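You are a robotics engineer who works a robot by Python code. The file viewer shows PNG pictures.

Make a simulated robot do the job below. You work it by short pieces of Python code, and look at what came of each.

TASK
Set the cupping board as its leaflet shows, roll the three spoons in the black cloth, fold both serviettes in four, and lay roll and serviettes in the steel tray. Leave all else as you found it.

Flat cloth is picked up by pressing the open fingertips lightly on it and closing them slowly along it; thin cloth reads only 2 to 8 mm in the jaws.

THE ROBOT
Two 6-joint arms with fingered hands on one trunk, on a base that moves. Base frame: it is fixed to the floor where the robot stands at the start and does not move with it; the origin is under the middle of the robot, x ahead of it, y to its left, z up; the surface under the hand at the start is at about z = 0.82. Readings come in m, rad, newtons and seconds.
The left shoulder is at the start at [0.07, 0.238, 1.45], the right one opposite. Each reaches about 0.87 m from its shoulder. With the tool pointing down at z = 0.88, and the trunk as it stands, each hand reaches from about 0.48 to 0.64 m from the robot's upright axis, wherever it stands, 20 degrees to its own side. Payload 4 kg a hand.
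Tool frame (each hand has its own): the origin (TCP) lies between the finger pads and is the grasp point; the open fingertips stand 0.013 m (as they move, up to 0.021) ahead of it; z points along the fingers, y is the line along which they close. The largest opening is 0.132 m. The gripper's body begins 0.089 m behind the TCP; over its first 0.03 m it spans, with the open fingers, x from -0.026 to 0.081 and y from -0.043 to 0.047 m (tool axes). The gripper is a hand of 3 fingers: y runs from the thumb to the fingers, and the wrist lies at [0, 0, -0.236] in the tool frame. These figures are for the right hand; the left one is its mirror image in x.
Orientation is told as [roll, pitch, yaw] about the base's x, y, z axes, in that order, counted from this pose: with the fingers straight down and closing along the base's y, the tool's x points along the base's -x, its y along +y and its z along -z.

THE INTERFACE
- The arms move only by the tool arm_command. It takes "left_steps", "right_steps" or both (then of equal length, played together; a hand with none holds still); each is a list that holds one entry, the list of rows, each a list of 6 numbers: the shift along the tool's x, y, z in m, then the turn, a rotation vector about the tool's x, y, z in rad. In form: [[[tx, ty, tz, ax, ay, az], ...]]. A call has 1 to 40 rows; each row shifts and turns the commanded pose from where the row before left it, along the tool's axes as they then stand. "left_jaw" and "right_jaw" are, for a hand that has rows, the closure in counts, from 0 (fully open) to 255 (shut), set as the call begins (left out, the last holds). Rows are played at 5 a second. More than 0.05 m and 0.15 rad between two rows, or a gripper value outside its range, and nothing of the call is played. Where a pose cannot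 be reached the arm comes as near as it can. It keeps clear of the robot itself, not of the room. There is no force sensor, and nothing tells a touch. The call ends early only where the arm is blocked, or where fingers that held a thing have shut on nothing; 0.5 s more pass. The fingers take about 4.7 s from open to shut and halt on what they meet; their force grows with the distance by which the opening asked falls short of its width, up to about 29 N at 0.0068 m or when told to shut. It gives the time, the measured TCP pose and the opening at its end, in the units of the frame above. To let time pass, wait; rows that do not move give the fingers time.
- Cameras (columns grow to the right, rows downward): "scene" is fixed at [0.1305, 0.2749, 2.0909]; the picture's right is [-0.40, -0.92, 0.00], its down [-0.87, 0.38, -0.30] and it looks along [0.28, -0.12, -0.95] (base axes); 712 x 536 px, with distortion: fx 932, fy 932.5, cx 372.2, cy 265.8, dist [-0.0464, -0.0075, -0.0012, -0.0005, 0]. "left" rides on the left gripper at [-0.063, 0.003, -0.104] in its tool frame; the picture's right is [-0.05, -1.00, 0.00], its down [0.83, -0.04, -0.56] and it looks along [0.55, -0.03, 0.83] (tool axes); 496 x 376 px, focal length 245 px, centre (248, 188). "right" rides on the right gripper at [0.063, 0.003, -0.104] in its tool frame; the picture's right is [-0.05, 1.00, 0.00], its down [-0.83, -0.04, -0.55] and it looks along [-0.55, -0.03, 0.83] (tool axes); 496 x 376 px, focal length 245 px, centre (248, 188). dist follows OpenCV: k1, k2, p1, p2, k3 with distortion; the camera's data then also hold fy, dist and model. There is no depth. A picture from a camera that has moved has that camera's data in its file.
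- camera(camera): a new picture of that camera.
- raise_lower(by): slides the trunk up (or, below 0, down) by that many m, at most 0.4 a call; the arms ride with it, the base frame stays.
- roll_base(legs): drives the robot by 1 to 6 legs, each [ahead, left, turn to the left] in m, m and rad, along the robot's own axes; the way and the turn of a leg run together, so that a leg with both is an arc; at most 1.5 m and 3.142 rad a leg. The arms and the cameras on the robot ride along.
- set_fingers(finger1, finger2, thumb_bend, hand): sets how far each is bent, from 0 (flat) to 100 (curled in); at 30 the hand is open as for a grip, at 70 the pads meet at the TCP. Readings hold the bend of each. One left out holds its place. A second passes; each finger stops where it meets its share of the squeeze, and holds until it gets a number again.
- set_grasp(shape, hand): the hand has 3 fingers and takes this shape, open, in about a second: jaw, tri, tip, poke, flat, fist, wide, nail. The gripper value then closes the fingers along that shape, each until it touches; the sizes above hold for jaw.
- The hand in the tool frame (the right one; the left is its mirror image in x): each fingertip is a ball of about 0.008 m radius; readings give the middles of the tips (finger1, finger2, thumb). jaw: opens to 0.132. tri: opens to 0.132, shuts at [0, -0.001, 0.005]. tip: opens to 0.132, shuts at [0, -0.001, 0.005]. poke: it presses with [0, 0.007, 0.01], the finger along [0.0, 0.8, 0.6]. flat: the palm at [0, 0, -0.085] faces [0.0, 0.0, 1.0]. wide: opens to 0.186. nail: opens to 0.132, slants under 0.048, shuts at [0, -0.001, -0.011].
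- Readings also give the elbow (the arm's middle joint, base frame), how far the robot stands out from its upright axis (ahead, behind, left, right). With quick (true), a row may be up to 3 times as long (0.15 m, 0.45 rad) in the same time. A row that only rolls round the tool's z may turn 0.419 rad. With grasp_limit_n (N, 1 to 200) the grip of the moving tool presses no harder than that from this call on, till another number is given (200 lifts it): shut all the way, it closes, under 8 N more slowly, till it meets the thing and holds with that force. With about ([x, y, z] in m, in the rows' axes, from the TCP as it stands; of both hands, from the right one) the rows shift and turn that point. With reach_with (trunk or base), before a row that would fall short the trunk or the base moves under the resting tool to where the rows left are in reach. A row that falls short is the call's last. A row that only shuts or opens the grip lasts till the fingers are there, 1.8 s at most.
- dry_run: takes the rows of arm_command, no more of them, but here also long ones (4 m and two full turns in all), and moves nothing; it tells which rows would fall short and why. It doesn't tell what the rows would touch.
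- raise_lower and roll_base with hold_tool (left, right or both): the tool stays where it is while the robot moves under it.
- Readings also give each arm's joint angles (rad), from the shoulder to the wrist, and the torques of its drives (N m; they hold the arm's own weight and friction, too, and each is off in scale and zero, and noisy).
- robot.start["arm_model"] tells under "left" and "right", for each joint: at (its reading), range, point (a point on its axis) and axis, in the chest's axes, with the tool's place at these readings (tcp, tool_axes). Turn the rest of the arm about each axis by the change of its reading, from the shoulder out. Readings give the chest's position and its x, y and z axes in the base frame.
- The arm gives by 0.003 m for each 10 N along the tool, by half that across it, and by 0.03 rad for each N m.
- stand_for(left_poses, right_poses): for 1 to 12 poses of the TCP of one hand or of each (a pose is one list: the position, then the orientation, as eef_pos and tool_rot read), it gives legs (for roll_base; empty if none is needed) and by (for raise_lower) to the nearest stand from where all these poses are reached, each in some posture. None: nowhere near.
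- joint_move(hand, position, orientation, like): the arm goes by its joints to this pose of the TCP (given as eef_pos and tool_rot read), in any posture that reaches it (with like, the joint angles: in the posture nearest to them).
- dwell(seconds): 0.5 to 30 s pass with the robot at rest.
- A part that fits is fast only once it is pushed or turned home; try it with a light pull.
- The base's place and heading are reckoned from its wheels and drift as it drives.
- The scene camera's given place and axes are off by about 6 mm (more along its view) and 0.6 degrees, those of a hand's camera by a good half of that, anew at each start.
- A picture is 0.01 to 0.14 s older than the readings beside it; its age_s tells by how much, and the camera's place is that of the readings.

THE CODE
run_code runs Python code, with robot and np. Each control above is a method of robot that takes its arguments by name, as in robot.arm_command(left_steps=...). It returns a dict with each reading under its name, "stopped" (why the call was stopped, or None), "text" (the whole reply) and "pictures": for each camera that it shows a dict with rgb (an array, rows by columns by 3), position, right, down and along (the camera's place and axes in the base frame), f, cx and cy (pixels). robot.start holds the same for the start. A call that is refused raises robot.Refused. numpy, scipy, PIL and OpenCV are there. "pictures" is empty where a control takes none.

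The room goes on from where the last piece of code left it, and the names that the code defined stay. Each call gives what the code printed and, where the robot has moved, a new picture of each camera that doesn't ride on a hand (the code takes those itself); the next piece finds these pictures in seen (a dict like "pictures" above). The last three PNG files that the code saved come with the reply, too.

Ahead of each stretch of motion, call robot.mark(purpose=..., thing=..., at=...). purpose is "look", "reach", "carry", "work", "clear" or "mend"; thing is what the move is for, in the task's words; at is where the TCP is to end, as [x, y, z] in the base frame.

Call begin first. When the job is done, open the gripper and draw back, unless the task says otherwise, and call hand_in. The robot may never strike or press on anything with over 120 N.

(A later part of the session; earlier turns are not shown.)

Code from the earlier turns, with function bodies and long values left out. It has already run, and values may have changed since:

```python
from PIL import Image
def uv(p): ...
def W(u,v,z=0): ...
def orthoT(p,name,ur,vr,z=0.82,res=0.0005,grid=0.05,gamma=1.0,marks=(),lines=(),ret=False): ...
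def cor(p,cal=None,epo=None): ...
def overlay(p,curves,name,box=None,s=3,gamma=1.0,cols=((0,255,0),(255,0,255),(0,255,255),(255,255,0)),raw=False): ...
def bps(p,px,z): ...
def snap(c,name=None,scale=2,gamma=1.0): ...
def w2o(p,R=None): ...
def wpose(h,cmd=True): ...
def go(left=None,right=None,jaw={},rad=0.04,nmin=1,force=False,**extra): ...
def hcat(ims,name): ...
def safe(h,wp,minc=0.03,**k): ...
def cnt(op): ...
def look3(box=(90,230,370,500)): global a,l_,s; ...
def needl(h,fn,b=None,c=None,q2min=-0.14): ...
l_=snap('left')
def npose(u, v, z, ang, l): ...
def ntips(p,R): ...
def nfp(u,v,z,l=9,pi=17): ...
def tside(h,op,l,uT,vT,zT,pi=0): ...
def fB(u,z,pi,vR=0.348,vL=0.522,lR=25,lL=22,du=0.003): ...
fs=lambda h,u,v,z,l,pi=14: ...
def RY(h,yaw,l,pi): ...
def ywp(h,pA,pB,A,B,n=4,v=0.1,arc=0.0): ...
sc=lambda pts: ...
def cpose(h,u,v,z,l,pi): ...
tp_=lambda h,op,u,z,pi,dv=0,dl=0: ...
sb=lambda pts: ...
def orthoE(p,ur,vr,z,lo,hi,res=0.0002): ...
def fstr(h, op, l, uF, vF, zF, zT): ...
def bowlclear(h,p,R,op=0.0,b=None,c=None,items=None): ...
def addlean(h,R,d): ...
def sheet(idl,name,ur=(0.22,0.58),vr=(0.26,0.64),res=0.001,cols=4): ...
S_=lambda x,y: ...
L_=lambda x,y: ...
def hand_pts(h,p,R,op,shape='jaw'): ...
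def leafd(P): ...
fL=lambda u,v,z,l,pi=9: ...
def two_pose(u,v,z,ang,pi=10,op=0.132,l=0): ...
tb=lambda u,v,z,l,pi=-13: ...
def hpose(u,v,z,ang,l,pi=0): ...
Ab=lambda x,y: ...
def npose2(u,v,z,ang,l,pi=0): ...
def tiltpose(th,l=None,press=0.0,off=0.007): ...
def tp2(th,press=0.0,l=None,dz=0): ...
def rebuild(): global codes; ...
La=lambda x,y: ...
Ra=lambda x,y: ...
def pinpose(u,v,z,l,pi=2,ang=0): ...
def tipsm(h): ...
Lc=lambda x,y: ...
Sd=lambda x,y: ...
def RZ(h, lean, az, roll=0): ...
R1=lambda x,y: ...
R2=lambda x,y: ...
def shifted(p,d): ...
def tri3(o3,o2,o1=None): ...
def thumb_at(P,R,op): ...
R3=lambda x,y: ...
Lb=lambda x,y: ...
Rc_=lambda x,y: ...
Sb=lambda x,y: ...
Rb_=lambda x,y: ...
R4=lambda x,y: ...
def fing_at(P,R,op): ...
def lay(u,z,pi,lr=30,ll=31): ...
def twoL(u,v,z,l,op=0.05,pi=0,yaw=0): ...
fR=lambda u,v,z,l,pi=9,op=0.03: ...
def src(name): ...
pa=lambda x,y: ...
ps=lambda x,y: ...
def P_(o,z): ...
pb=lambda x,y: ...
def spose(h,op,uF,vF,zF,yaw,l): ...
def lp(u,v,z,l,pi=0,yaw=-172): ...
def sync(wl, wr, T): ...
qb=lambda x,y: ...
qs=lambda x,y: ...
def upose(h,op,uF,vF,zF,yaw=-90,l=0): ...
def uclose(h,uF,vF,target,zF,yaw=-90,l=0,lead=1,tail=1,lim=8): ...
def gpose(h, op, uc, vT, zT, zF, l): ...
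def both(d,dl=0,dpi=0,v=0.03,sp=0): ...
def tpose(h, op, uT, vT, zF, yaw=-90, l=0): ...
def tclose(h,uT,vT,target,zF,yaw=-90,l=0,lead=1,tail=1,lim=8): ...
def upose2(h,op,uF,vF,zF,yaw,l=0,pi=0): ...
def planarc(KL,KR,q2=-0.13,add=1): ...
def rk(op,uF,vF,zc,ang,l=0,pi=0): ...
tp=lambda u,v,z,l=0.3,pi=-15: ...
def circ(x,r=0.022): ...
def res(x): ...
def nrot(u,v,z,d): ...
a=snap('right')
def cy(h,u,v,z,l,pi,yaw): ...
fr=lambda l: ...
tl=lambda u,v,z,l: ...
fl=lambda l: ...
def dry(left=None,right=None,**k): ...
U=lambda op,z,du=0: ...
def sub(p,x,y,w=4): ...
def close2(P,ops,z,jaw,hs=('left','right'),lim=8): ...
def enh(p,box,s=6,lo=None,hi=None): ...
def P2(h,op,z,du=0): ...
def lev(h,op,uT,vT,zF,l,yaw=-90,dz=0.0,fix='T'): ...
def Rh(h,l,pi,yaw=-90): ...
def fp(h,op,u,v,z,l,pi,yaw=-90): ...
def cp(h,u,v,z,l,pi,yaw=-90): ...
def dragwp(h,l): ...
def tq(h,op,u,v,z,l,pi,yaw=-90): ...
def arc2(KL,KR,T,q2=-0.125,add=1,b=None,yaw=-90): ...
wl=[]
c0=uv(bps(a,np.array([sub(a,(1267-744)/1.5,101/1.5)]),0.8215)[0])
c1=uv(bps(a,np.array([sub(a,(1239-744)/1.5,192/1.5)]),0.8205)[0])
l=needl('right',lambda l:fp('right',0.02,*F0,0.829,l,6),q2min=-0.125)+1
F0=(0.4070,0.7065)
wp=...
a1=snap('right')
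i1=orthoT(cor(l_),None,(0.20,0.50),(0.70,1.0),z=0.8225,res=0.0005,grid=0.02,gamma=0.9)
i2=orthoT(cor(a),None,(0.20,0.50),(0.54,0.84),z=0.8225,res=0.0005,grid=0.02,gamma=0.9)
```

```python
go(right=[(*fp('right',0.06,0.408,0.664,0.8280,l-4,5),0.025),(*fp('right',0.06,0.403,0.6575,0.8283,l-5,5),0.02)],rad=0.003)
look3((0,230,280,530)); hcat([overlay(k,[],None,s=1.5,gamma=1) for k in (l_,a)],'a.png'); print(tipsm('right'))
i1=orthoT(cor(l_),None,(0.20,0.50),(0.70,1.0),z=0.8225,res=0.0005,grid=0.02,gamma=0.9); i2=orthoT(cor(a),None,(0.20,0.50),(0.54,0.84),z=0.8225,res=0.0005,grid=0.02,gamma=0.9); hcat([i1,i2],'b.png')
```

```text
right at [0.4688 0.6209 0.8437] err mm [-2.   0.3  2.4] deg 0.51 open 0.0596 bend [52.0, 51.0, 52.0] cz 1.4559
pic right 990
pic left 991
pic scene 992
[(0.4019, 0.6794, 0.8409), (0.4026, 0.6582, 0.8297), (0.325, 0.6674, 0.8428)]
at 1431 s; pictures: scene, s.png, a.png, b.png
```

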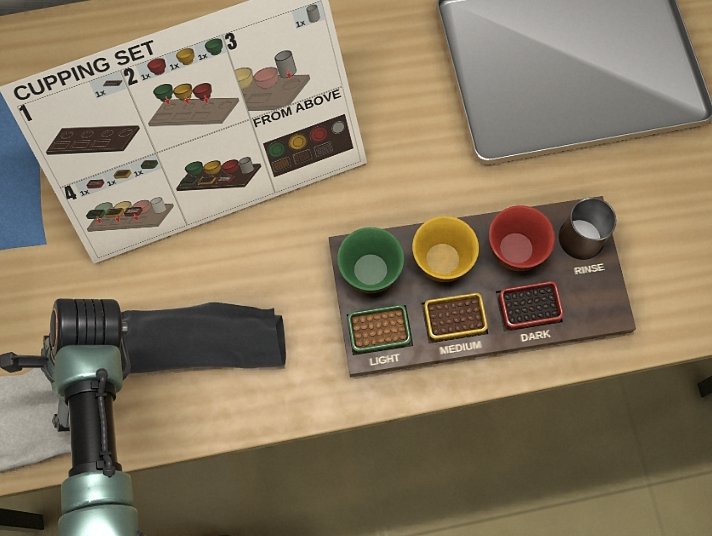

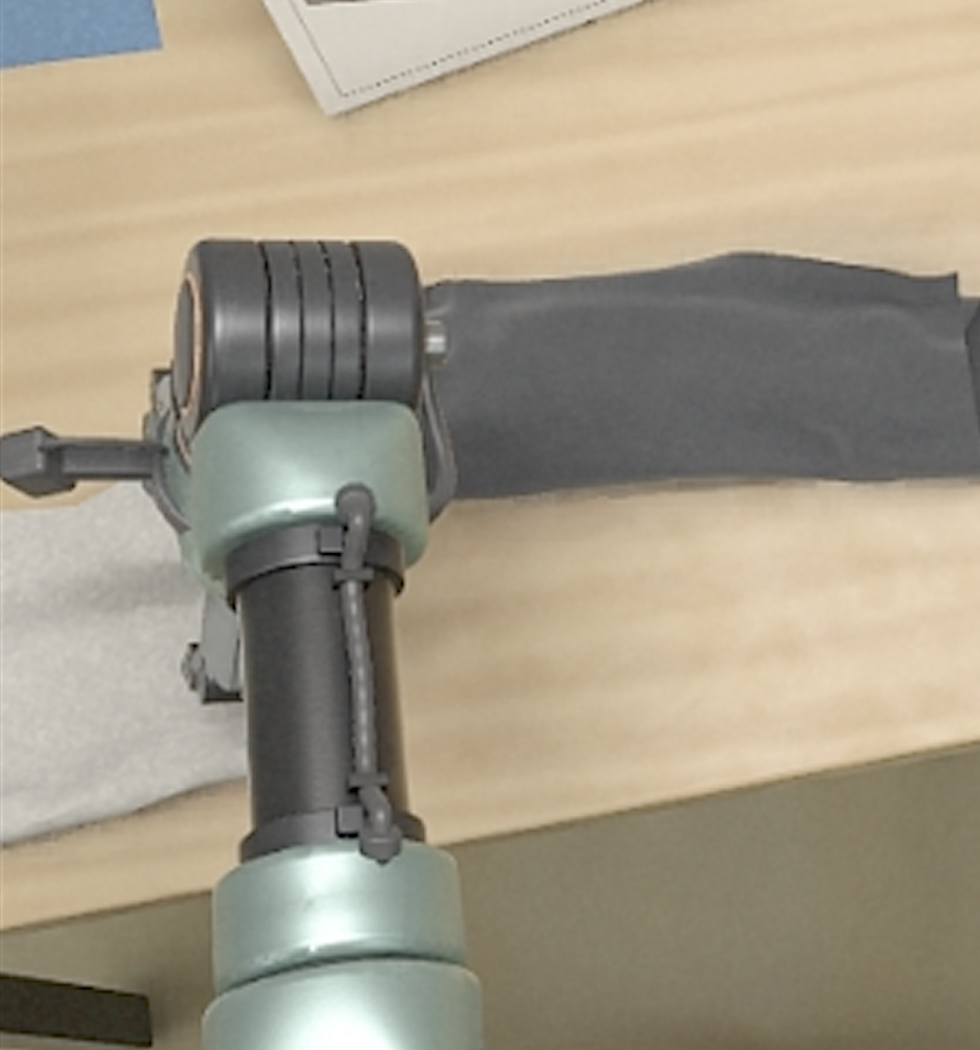

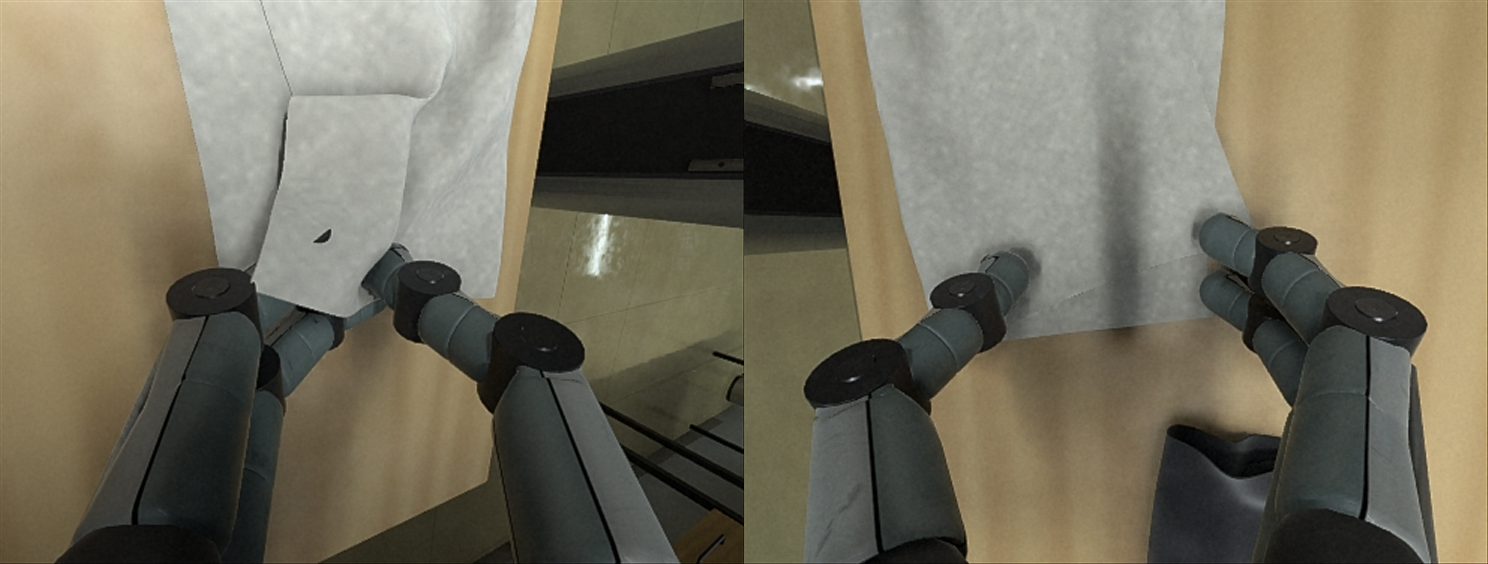

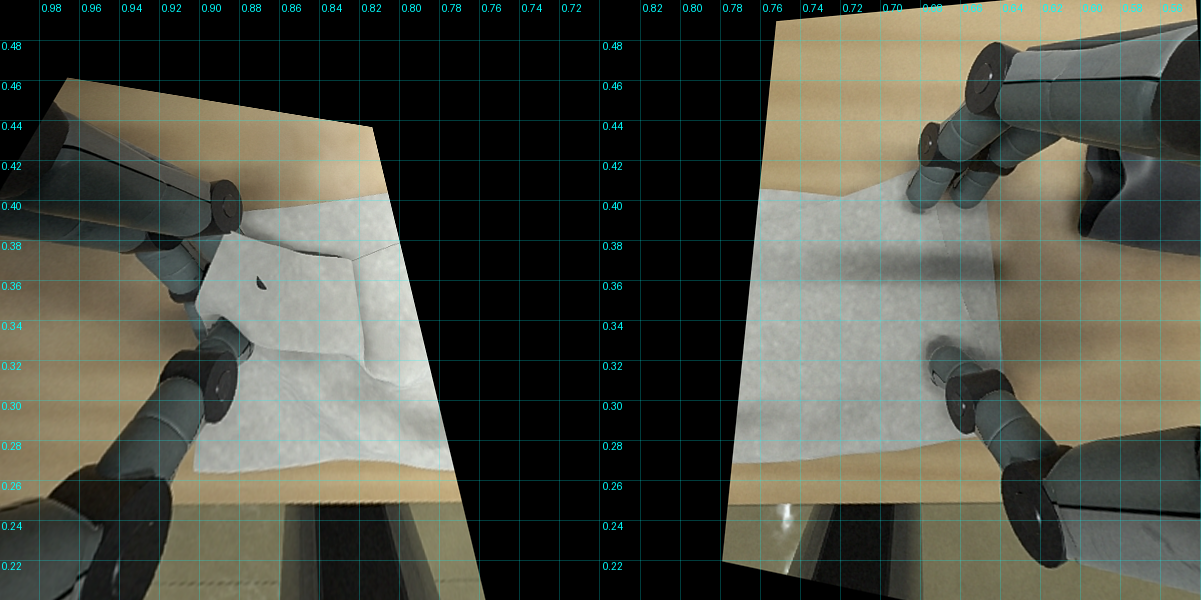

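```python
rebuild()
for n in ['look3','fp','cp','tq','go','run','grip','upose','upose2','uclose','orthoT','cor']:
    src(n)
```

```text
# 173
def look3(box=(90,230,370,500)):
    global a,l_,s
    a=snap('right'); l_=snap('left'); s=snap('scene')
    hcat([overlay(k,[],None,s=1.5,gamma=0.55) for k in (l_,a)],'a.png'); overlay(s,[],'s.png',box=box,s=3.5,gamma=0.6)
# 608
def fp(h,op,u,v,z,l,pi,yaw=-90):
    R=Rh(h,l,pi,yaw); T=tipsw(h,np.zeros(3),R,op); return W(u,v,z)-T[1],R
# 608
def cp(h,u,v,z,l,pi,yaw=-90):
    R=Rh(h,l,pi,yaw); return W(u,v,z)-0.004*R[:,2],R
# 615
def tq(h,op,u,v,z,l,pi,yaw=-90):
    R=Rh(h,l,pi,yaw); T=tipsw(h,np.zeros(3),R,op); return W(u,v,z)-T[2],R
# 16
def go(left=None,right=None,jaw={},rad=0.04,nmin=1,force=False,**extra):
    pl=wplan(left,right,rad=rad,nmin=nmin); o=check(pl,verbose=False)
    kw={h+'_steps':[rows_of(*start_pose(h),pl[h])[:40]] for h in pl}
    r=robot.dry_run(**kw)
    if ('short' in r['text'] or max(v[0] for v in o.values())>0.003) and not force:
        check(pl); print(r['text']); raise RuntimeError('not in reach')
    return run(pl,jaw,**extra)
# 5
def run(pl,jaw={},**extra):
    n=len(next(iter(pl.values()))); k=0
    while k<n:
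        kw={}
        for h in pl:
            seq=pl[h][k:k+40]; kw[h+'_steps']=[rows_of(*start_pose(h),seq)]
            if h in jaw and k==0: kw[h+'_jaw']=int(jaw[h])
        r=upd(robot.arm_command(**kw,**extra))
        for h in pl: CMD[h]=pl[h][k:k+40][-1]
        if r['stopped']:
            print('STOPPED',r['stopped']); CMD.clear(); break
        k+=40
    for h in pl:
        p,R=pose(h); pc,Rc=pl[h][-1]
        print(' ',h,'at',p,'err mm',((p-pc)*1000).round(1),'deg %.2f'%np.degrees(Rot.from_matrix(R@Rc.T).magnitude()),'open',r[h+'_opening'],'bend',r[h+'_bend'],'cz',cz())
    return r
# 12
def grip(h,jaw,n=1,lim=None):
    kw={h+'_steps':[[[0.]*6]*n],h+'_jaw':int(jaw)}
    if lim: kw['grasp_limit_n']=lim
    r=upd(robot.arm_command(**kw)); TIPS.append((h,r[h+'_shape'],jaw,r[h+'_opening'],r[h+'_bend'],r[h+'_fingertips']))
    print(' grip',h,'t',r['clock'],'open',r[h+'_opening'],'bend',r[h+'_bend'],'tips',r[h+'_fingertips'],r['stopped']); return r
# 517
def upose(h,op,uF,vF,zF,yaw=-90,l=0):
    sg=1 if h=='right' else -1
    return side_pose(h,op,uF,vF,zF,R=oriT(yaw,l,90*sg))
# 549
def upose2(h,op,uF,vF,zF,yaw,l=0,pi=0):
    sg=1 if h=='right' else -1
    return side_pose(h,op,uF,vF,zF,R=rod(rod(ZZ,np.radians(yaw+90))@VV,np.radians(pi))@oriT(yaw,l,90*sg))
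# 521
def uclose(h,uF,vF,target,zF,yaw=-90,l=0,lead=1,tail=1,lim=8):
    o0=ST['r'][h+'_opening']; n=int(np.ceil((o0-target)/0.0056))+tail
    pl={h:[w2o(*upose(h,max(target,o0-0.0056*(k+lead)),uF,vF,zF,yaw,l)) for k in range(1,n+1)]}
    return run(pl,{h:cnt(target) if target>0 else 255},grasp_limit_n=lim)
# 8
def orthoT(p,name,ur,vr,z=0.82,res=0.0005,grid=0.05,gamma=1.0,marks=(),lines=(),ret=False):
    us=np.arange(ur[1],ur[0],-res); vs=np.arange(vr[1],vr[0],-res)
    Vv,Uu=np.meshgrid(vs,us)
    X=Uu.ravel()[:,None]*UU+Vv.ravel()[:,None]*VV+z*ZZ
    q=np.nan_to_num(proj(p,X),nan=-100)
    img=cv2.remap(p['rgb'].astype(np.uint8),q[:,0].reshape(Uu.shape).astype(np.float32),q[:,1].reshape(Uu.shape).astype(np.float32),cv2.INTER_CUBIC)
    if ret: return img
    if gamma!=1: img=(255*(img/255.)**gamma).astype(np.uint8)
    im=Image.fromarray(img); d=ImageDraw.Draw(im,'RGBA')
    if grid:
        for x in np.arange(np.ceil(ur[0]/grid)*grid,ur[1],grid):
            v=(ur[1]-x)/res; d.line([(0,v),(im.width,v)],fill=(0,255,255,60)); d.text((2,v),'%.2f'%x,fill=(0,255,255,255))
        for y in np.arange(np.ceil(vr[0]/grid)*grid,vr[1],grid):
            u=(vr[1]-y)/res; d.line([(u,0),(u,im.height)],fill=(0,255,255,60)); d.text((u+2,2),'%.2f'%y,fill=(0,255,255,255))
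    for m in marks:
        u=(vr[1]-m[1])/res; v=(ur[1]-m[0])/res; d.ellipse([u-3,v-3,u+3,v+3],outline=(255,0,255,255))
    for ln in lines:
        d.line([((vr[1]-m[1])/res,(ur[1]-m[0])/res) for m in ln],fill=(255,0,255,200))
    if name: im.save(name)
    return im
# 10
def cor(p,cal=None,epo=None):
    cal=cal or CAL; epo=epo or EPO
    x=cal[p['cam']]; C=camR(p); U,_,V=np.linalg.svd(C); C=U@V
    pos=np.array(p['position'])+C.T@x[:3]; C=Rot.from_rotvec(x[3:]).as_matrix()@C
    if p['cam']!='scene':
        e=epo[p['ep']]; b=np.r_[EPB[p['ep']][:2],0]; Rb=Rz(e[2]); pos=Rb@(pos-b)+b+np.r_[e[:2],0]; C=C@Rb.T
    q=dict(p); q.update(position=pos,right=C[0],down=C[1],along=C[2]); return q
at 1431 s; pictures: none, as the robot has not moved
```

```python
look3()
A=orthoT(cor(a),None,(0.22,0.5),(0.58,0.96),z=0.823,res=0.0006,gamma=0.9)
B=orthoT(cor(l_),None,(0.22,0.5),(0.58,0.96),z=0.823,res=0.0006,gamma=0.9)
hcat([B,A],'o.png')
print(wpose('left'),wpose('right'),tipsm('left'),tipsm('right'))
```

```text
pic right 993
pic left 994
pic scene 995
(array([0.5316, 0.7813, 0.8464]), array([[ 0.0654,  0.8618, -0.503 ],
       [ 0.9598, -0.1922, -0.2044],
       [-0.2728, -0.4695, -0.8397]])) (array([0.5022, 0.5706, 0.8413]), array([[ 0.2331,  0.9723,  0.0169],
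       [ 0.8728, -0.2168,  0.4373],
       [ 0.4289, -0.0872, -0.8992]])) [(0.3522, 0.8657, 0.8414), (0.3453, 0.8884, 0.8374), (0.3427, 0.8768, 0.8453)] [(0.4019, 0.6794, 0.8409), (0.4026, 0.6582, 0.8297), (0.325, 0.6674, 0.8428)]
at 1431 s; pictures: a.png, s.png, o.png
```

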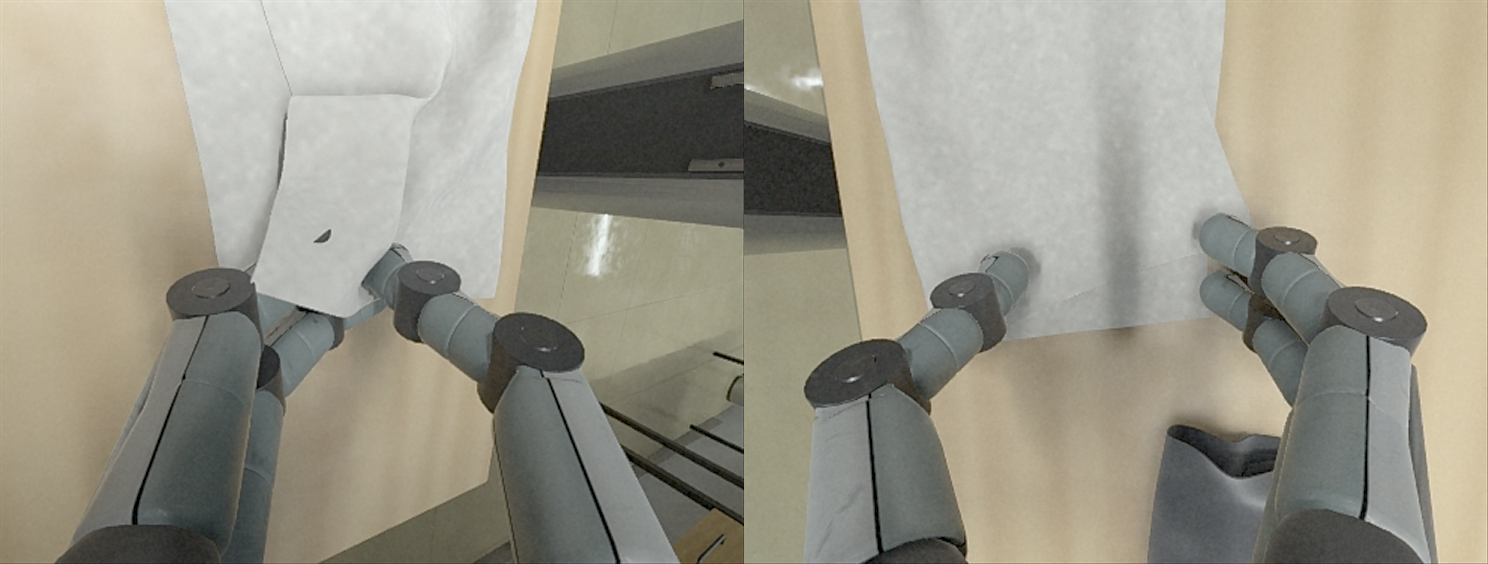

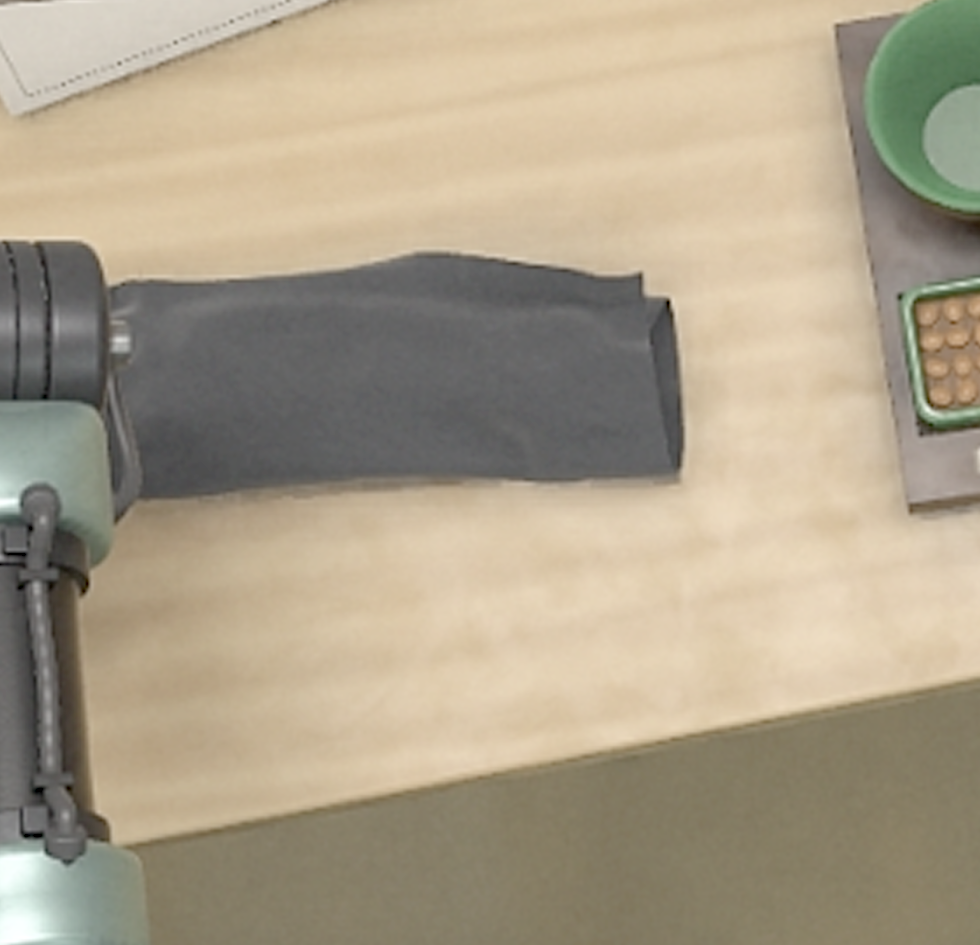

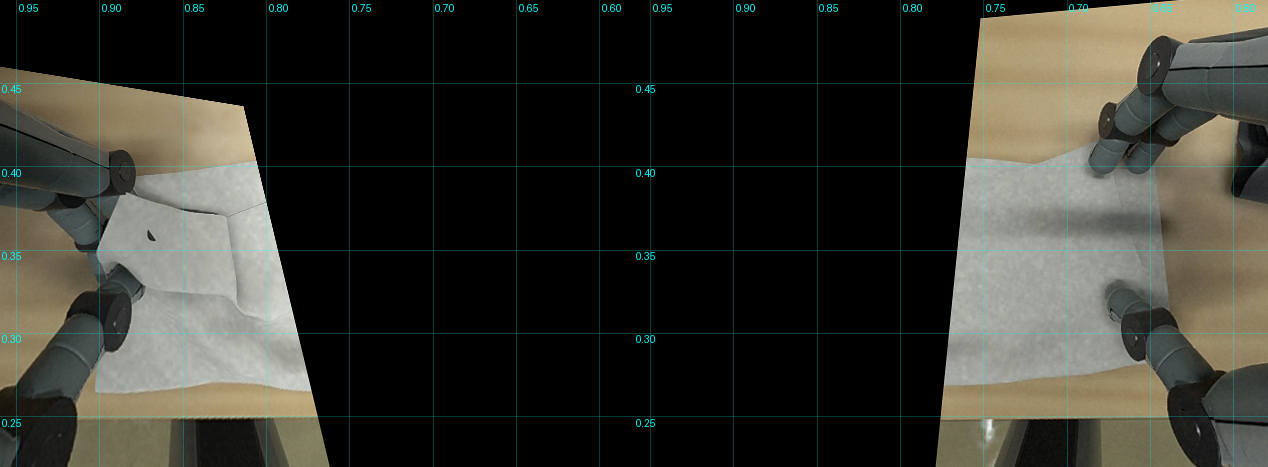

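```python
src('enh'); src('hcat'); src('bps'); src('overlay')
im=l_['rgb'][0:260,90:380].astype(float)
g=im.mean(2); lo,hi=140,205
g=np.clip((g-lo)/(hi-lo),0,1)*255
Image.fromarray(g.astype(np.uint8)).resize((290*4,260*4),Image.BICUBIC).save('e.png')
im=a['rgb'][0:260,60:380].astype(float)
g=im.mean(2); lo,hi=140,205
g=np.clip((g-lo)/(hi-lo),0,1)*255
Image.fromarray(g.astype(np.uint8)).resize((320*4,260*4),Image.BICUBIC).save('e2.png')
```

```text
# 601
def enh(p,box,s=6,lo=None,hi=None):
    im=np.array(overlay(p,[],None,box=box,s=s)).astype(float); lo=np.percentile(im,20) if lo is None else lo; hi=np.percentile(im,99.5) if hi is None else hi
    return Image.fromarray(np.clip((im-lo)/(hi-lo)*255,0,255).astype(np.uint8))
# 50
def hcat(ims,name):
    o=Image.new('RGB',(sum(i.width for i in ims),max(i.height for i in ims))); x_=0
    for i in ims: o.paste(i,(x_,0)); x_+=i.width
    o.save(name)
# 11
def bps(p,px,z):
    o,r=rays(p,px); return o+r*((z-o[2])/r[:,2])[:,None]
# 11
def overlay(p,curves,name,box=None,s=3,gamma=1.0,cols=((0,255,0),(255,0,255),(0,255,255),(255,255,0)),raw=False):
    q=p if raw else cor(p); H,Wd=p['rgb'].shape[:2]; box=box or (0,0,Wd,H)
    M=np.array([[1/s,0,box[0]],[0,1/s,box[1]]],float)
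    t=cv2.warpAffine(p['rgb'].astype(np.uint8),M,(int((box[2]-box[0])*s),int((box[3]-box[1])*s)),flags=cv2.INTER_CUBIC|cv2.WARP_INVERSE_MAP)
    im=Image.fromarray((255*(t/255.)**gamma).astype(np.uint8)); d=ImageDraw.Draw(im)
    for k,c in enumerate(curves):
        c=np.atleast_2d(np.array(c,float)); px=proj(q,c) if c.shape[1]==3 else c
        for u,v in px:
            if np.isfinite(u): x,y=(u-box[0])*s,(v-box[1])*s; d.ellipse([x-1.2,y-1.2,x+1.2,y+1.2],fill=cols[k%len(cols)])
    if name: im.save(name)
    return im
at 1431 s; pictures: e.png, e2.png
```

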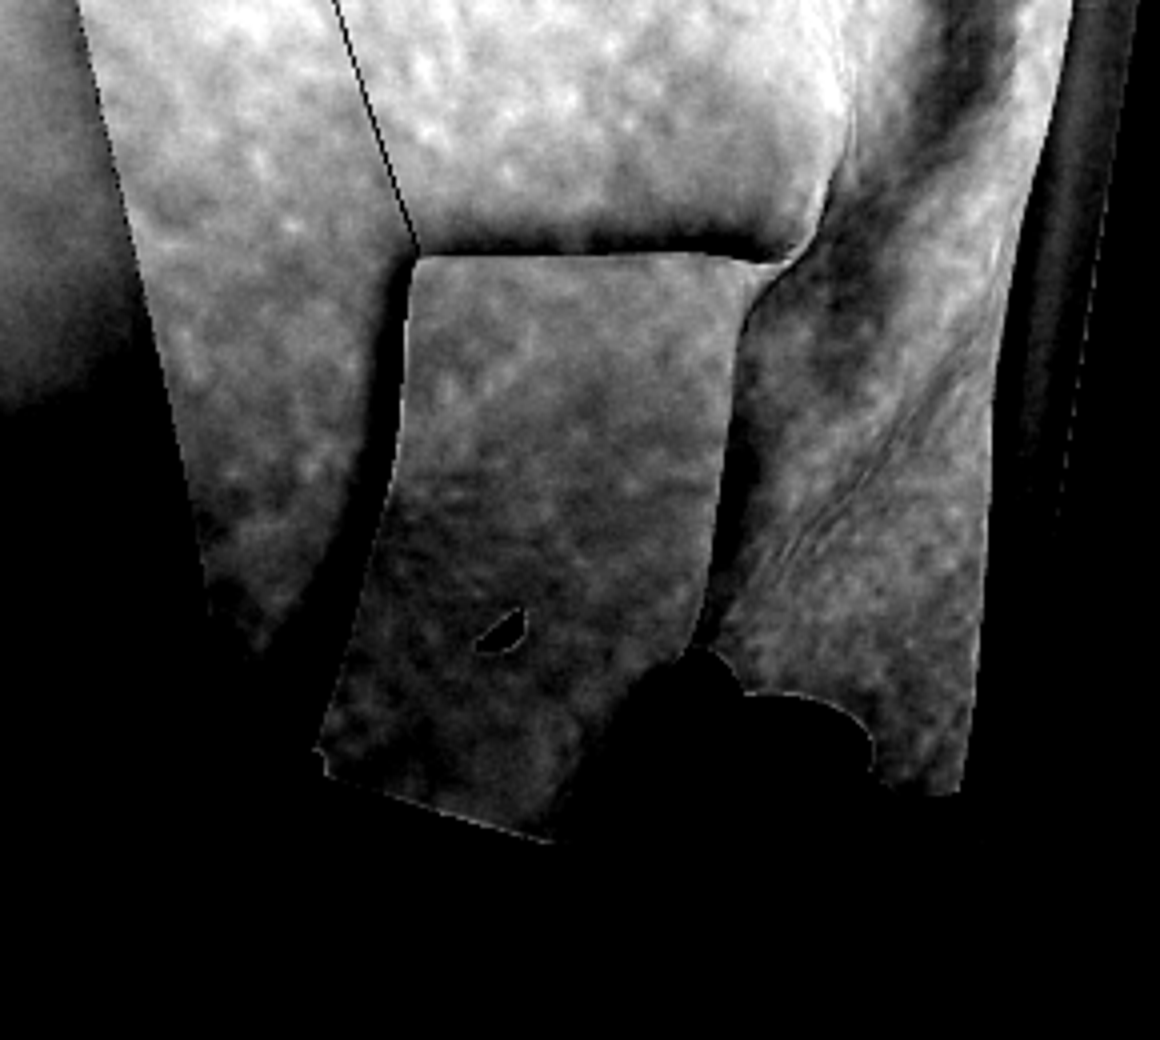

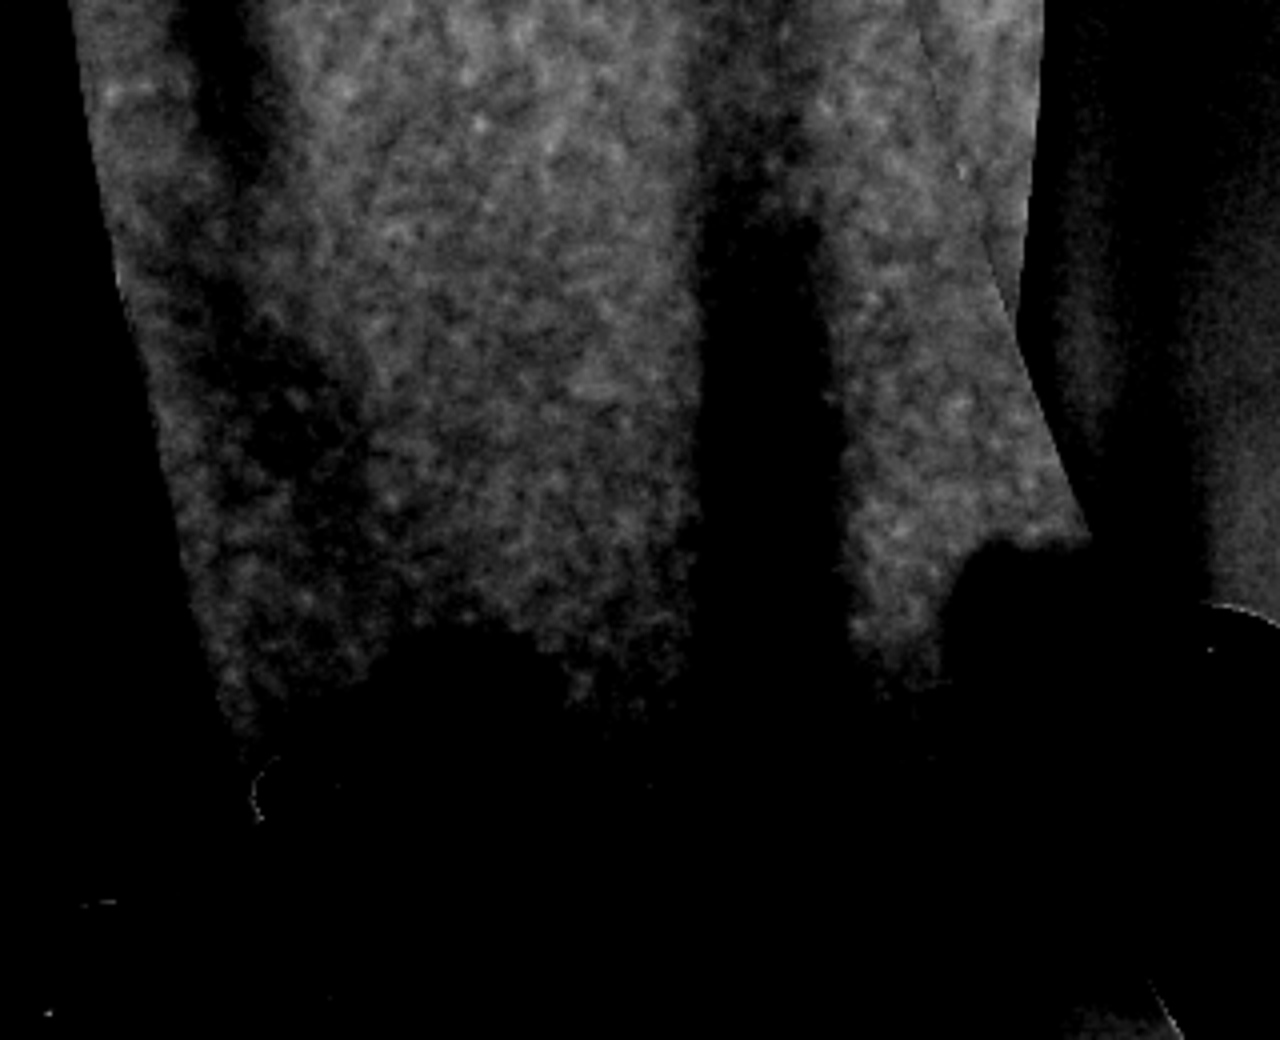

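```python
q=cor(l_)
P=np.array([[90+320/4,750/4],[90+395/4,480/4],[90+417/4,257/4],[90+335/4,0],[90+545/4,843/4],[90+500/4,632/4],[90+690/4,655/4],[90+745/4,290/4]])
for z in (0.825,0.84,0.85,0.86,0.87):
    X=bps(q,P,z); print(z,[tuple(np.round(uv(x)[:2],3)) for x in X])
print(uv(q['position']),q['position'][2])
src('Rh'); src('tipsw'); src('safe')
```

```text
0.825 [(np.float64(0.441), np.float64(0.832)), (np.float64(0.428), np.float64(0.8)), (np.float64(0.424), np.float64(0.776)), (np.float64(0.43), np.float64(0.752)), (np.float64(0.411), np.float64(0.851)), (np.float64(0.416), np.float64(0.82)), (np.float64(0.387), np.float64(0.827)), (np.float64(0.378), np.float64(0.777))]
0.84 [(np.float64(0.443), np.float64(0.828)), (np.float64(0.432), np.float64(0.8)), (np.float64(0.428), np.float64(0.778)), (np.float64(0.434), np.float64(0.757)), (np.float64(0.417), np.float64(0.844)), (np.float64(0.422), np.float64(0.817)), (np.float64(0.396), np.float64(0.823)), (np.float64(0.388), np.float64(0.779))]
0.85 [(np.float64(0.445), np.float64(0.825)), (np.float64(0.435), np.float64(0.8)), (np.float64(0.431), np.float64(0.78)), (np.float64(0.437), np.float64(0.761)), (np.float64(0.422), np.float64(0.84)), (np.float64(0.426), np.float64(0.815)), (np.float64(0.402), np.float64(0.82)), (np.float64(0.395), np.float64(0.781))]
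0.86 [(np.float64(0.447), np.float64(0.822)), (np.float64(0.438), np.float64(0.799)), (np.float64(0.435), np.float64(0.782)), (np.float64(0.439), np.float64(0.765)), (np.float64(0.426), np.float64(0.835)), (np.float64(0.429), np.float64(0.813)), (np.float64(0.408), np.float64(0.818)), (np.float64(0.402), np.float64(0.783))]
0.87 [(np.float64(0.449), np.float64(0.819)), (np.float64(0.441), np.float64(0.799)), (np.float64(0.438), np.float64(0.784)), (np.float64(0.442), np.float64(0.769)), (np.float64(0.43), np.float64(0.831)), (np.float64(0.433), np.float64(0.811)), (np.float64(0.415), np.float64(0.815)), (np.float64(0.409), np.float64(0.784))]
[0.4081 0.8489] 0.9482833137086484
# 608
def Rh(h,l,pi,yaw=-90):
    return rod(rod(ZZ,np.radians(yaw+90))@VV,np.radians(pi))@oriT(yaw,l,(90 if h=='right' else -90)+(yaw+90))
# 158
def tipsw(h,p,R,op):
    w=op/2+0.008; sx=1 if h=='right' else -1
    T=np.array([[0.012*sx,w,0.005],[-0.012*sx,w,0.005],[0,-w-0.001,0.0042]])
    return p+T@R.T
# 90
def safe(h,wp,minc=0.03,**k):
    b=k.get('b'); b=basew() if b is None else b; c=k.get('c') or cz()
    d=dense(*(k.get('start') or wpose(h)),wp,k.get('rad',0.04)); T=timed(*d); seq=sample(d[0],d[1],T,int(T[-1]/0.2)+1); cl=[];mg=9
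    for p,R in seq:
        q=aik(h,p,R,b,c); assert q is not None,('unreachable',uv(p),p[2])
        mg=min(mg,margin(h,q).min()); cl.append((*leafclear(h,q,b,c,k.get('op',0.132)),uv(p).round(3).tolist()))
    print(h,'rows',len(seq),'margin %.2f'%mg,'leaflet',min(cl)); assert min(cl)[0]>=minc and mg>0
at 1431 s; pictures: none, as the robot has not moved
```

```python
src('rays'); src('uv'); src('W'); src('wpose'); src('w2o')
def UV(p,P,z):
    X=bps(p,np.array(P,float).reshape(-1,2),z); return [tuple(float(t) for t in np.round(uv(x)[:2],3)) for x in X]
for z in (0.825,0.84,0.85,0.86,0.87): print(z,UV(l_,P,z))
```

```text
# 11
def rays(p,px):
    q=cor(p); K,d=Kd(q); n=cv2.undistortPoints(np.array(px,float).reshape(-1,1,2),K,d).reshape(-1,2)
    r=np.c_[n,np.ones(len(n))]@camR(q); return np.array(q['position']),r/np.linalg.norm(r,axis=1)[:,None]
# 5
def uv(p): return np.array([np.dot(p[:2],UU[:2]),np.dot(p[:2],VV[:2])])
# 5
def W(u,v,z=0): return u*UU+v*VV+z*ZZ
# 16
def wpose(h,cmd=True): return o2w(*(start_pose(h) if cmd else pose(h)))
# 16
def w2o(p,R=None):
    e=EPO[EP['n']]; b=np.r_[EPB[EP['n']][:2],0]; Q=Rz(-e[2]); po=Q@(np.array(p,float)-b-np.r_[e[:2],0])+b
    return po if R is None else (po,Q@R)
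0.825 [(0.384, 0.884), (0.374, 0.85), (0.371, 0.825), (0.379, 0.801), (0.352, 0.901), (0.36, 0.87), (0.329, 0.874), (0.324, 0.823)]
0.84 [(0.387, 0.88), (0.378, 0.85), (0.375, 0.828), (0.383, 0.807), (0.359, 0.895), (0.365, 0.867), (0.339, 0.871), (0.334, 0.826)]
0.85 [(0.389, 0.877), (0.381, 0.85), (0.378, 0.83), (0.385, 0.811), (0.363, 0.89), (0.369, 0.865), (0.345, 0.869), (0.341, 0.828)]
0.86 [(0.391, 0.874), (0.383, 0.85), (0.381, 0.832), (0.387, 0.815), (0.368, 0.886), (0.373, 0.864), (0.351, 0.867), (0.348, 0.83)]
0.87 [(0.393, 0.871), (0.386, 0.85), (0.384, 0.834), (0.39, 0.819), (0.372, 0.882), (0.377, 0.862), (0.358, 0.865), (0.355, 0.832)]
at 1431 s; pictures: none, as the robot has not moved
```

```python
robot.mark(purpose='mend',thing='white serviette',at=list(w2o(fp('right',0.06,0.405,0.695,0.838,25.5,5)[0])))
wr=[(*fp('right',0.06,0.403,0.6575,0.840,25.5,5),0.04),(*fp('right',0.06,0.405,0.695,0.840,25.5,5),0.05)]
wl=[(*cp('left',0.340,0.880,0.860,18,24),0.04),(*cp('left',0.332,0.884,0.876,18,20),0.04)]
safe('right',wr,0.03,op=0.06,rad=0.01); safe('left',wl,0.03,op=0.0,rad=0.01)
r=go(left=wl,right=wr,rad=0.01)
look3()
A=orthoT(cor(a),None,(0.22,0.5),(0.58,0.86),z=0.823,res=0.0006,gamma=1.2)
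B=orthoT(cor(l_),None,(0.22,0.5),(0.68,0.96),z=0.823,res=0.0006,gamma=1.2)
hcat([B,A],'s.png')
```

```text
right rows 6 margin 0.02 leaflet (0.108, 'f1', [0.366, 0.666])
left rows 5 margin 0.04 leaflet (0.285, 'cam', [0.346, 0.879])
  left at [0.4676 0.8429 0.8805] err mm [-2.2  0.8  0.9] deg 0.34 open 0.0 bend [70.0, 72.0, 70.0] cz 1.4559
  right at [0.4761 0.6576 0.8549] err mm [-2.1  0.1  1.9] deg 0.26 open 0.059 bend [52.0, 52.0, 52.0] cz 1.4559
pic right 996
pic left 997
pic scene 998
at 1432 s; pictures: scene, a.png, s.png
```

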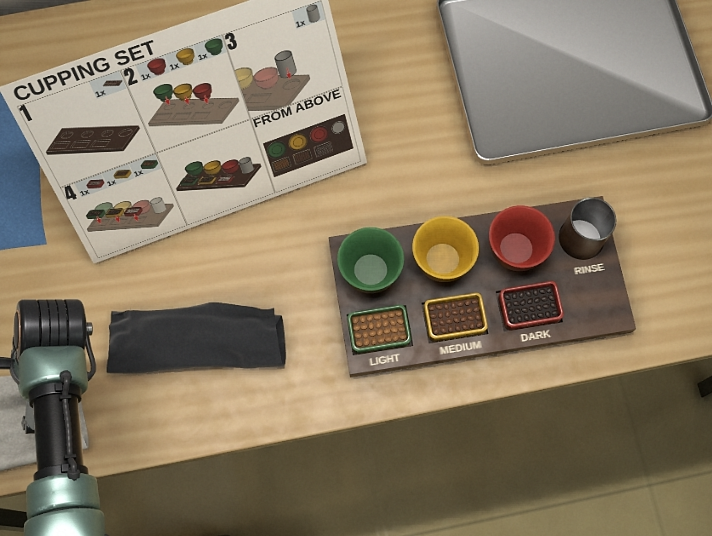

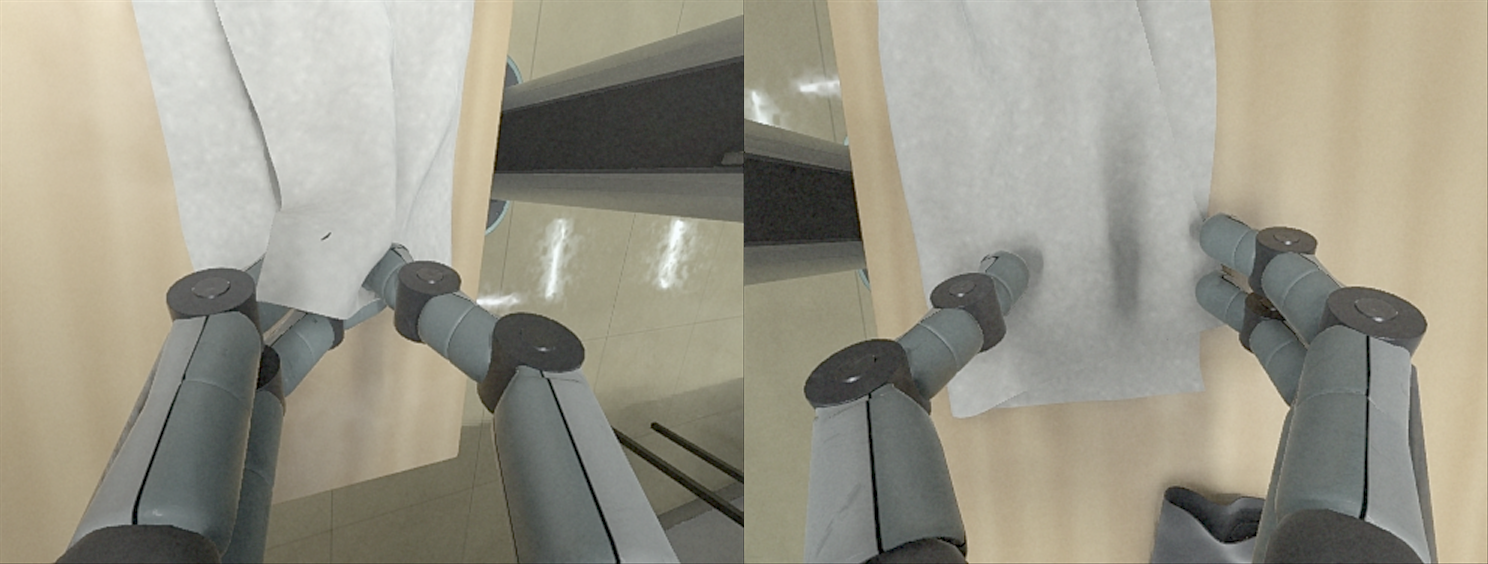

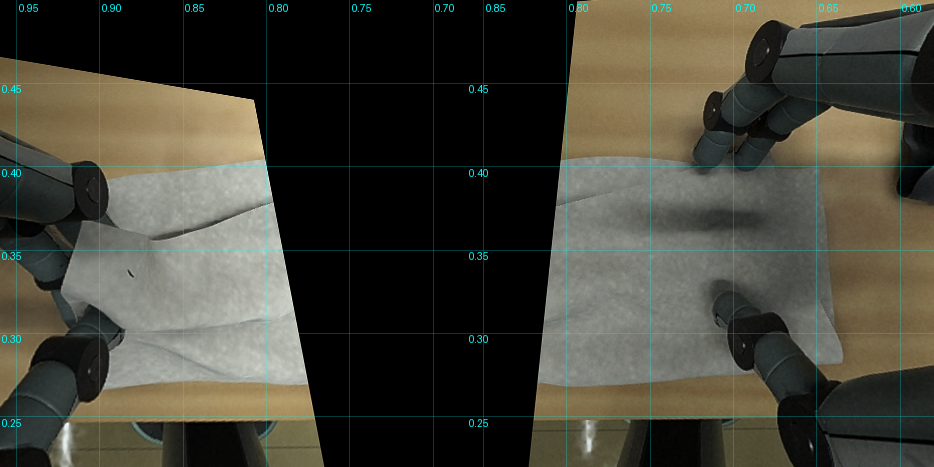

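```python
im=overlay(a,[],None,box=(200,90,380,290),s=6,gamma=1.0)
g=np.array(im).astype(float); g=np.clip((g-70)/(185-70),0,1)*255
Image.fromarray(g.astype(np.uint8)).save('e.png'); print(tipsm('right'))
```

```text
[(0.4039, 0.7167, 0.852), (0.4027, 0.6949, 0.8408), (0.3269, 0.7048, 0.8542)]
at 1432 s; pictures: e.png
```

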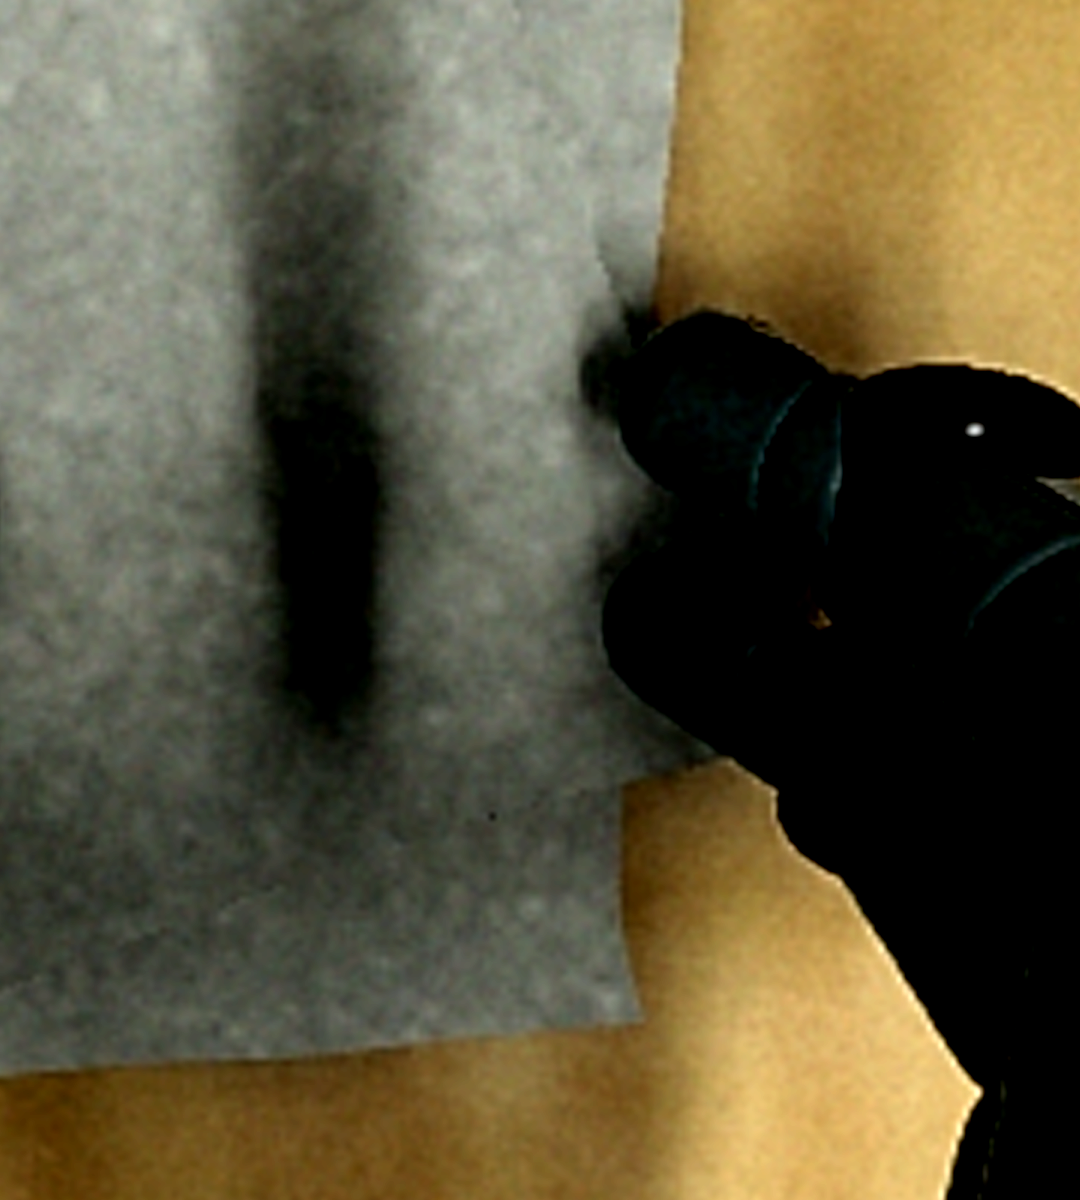

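```python
robot.mark(purpose='mend',thing='white serviette',at=list(w2o(fp('right',0.06,0.403,0.662,0.8276,25.5,5)[0])))
r=go(right=[(*fp('right',0.06,0.409,0.695,0.8325,25.5,5),0.03),(*fp('right',0.06,0.409,0.695,0.8274,25.5,5),0.015)],rad=0.003)
print(tipsm('right'))
r=go(right=[(*fp('right',0.06,0.403,0.663,0.8274,25.5,5),0.02)],left=[(*cp('left',0.333,0.872,0.873,18,20),0.008)],rad=0.003)
print(tipsm('right'))
look3()
A=orthoT(cor(a),None,(0.22,0.5),(0.58,0.86),z=0.823,res=0.0006,gamma=1.0)
B=orthoT(cor(l_),None,(0.22,0.5),(0.68,0.96),z=0.823,res=0.0006,gamma=1.2)
hcat([B,A],'s.png')
```

```text
right at [0.4806 0.6571 0.8431] err mm [-1.5  0.2  2.7] deg 0.41 open 0.0587 bend [52.0, 52.0, 52.0] cz 1.456
[(0.4084, 0.7169, 0.8403), (0.4065, 0.6947, 0.8303), (0.3315, 0.705, 0.8423)]
  left at [0.4673 0.8301 0.8776] err mm [-1.8  0.   1. ] deg 0.21 open 0.0 bend [70.0, 72.0, 70.0] cz 1.4559
  right at [0.4695 0.627  0.8432] err mm [-2.1  0.9  2.8] deg 0.37 open 0.059 bend [52.0, 52.0, 52.0] cz 1.4559
[(0.4017, 0.6856, 0.8403), (0.4007, 0.663, 0.8298), (0.3248, 0.6736, 0.8425)]
pic right 999
pic left 1000
pic scene 1001
at 1436 s; pictures: scene, a.png, s.png
```

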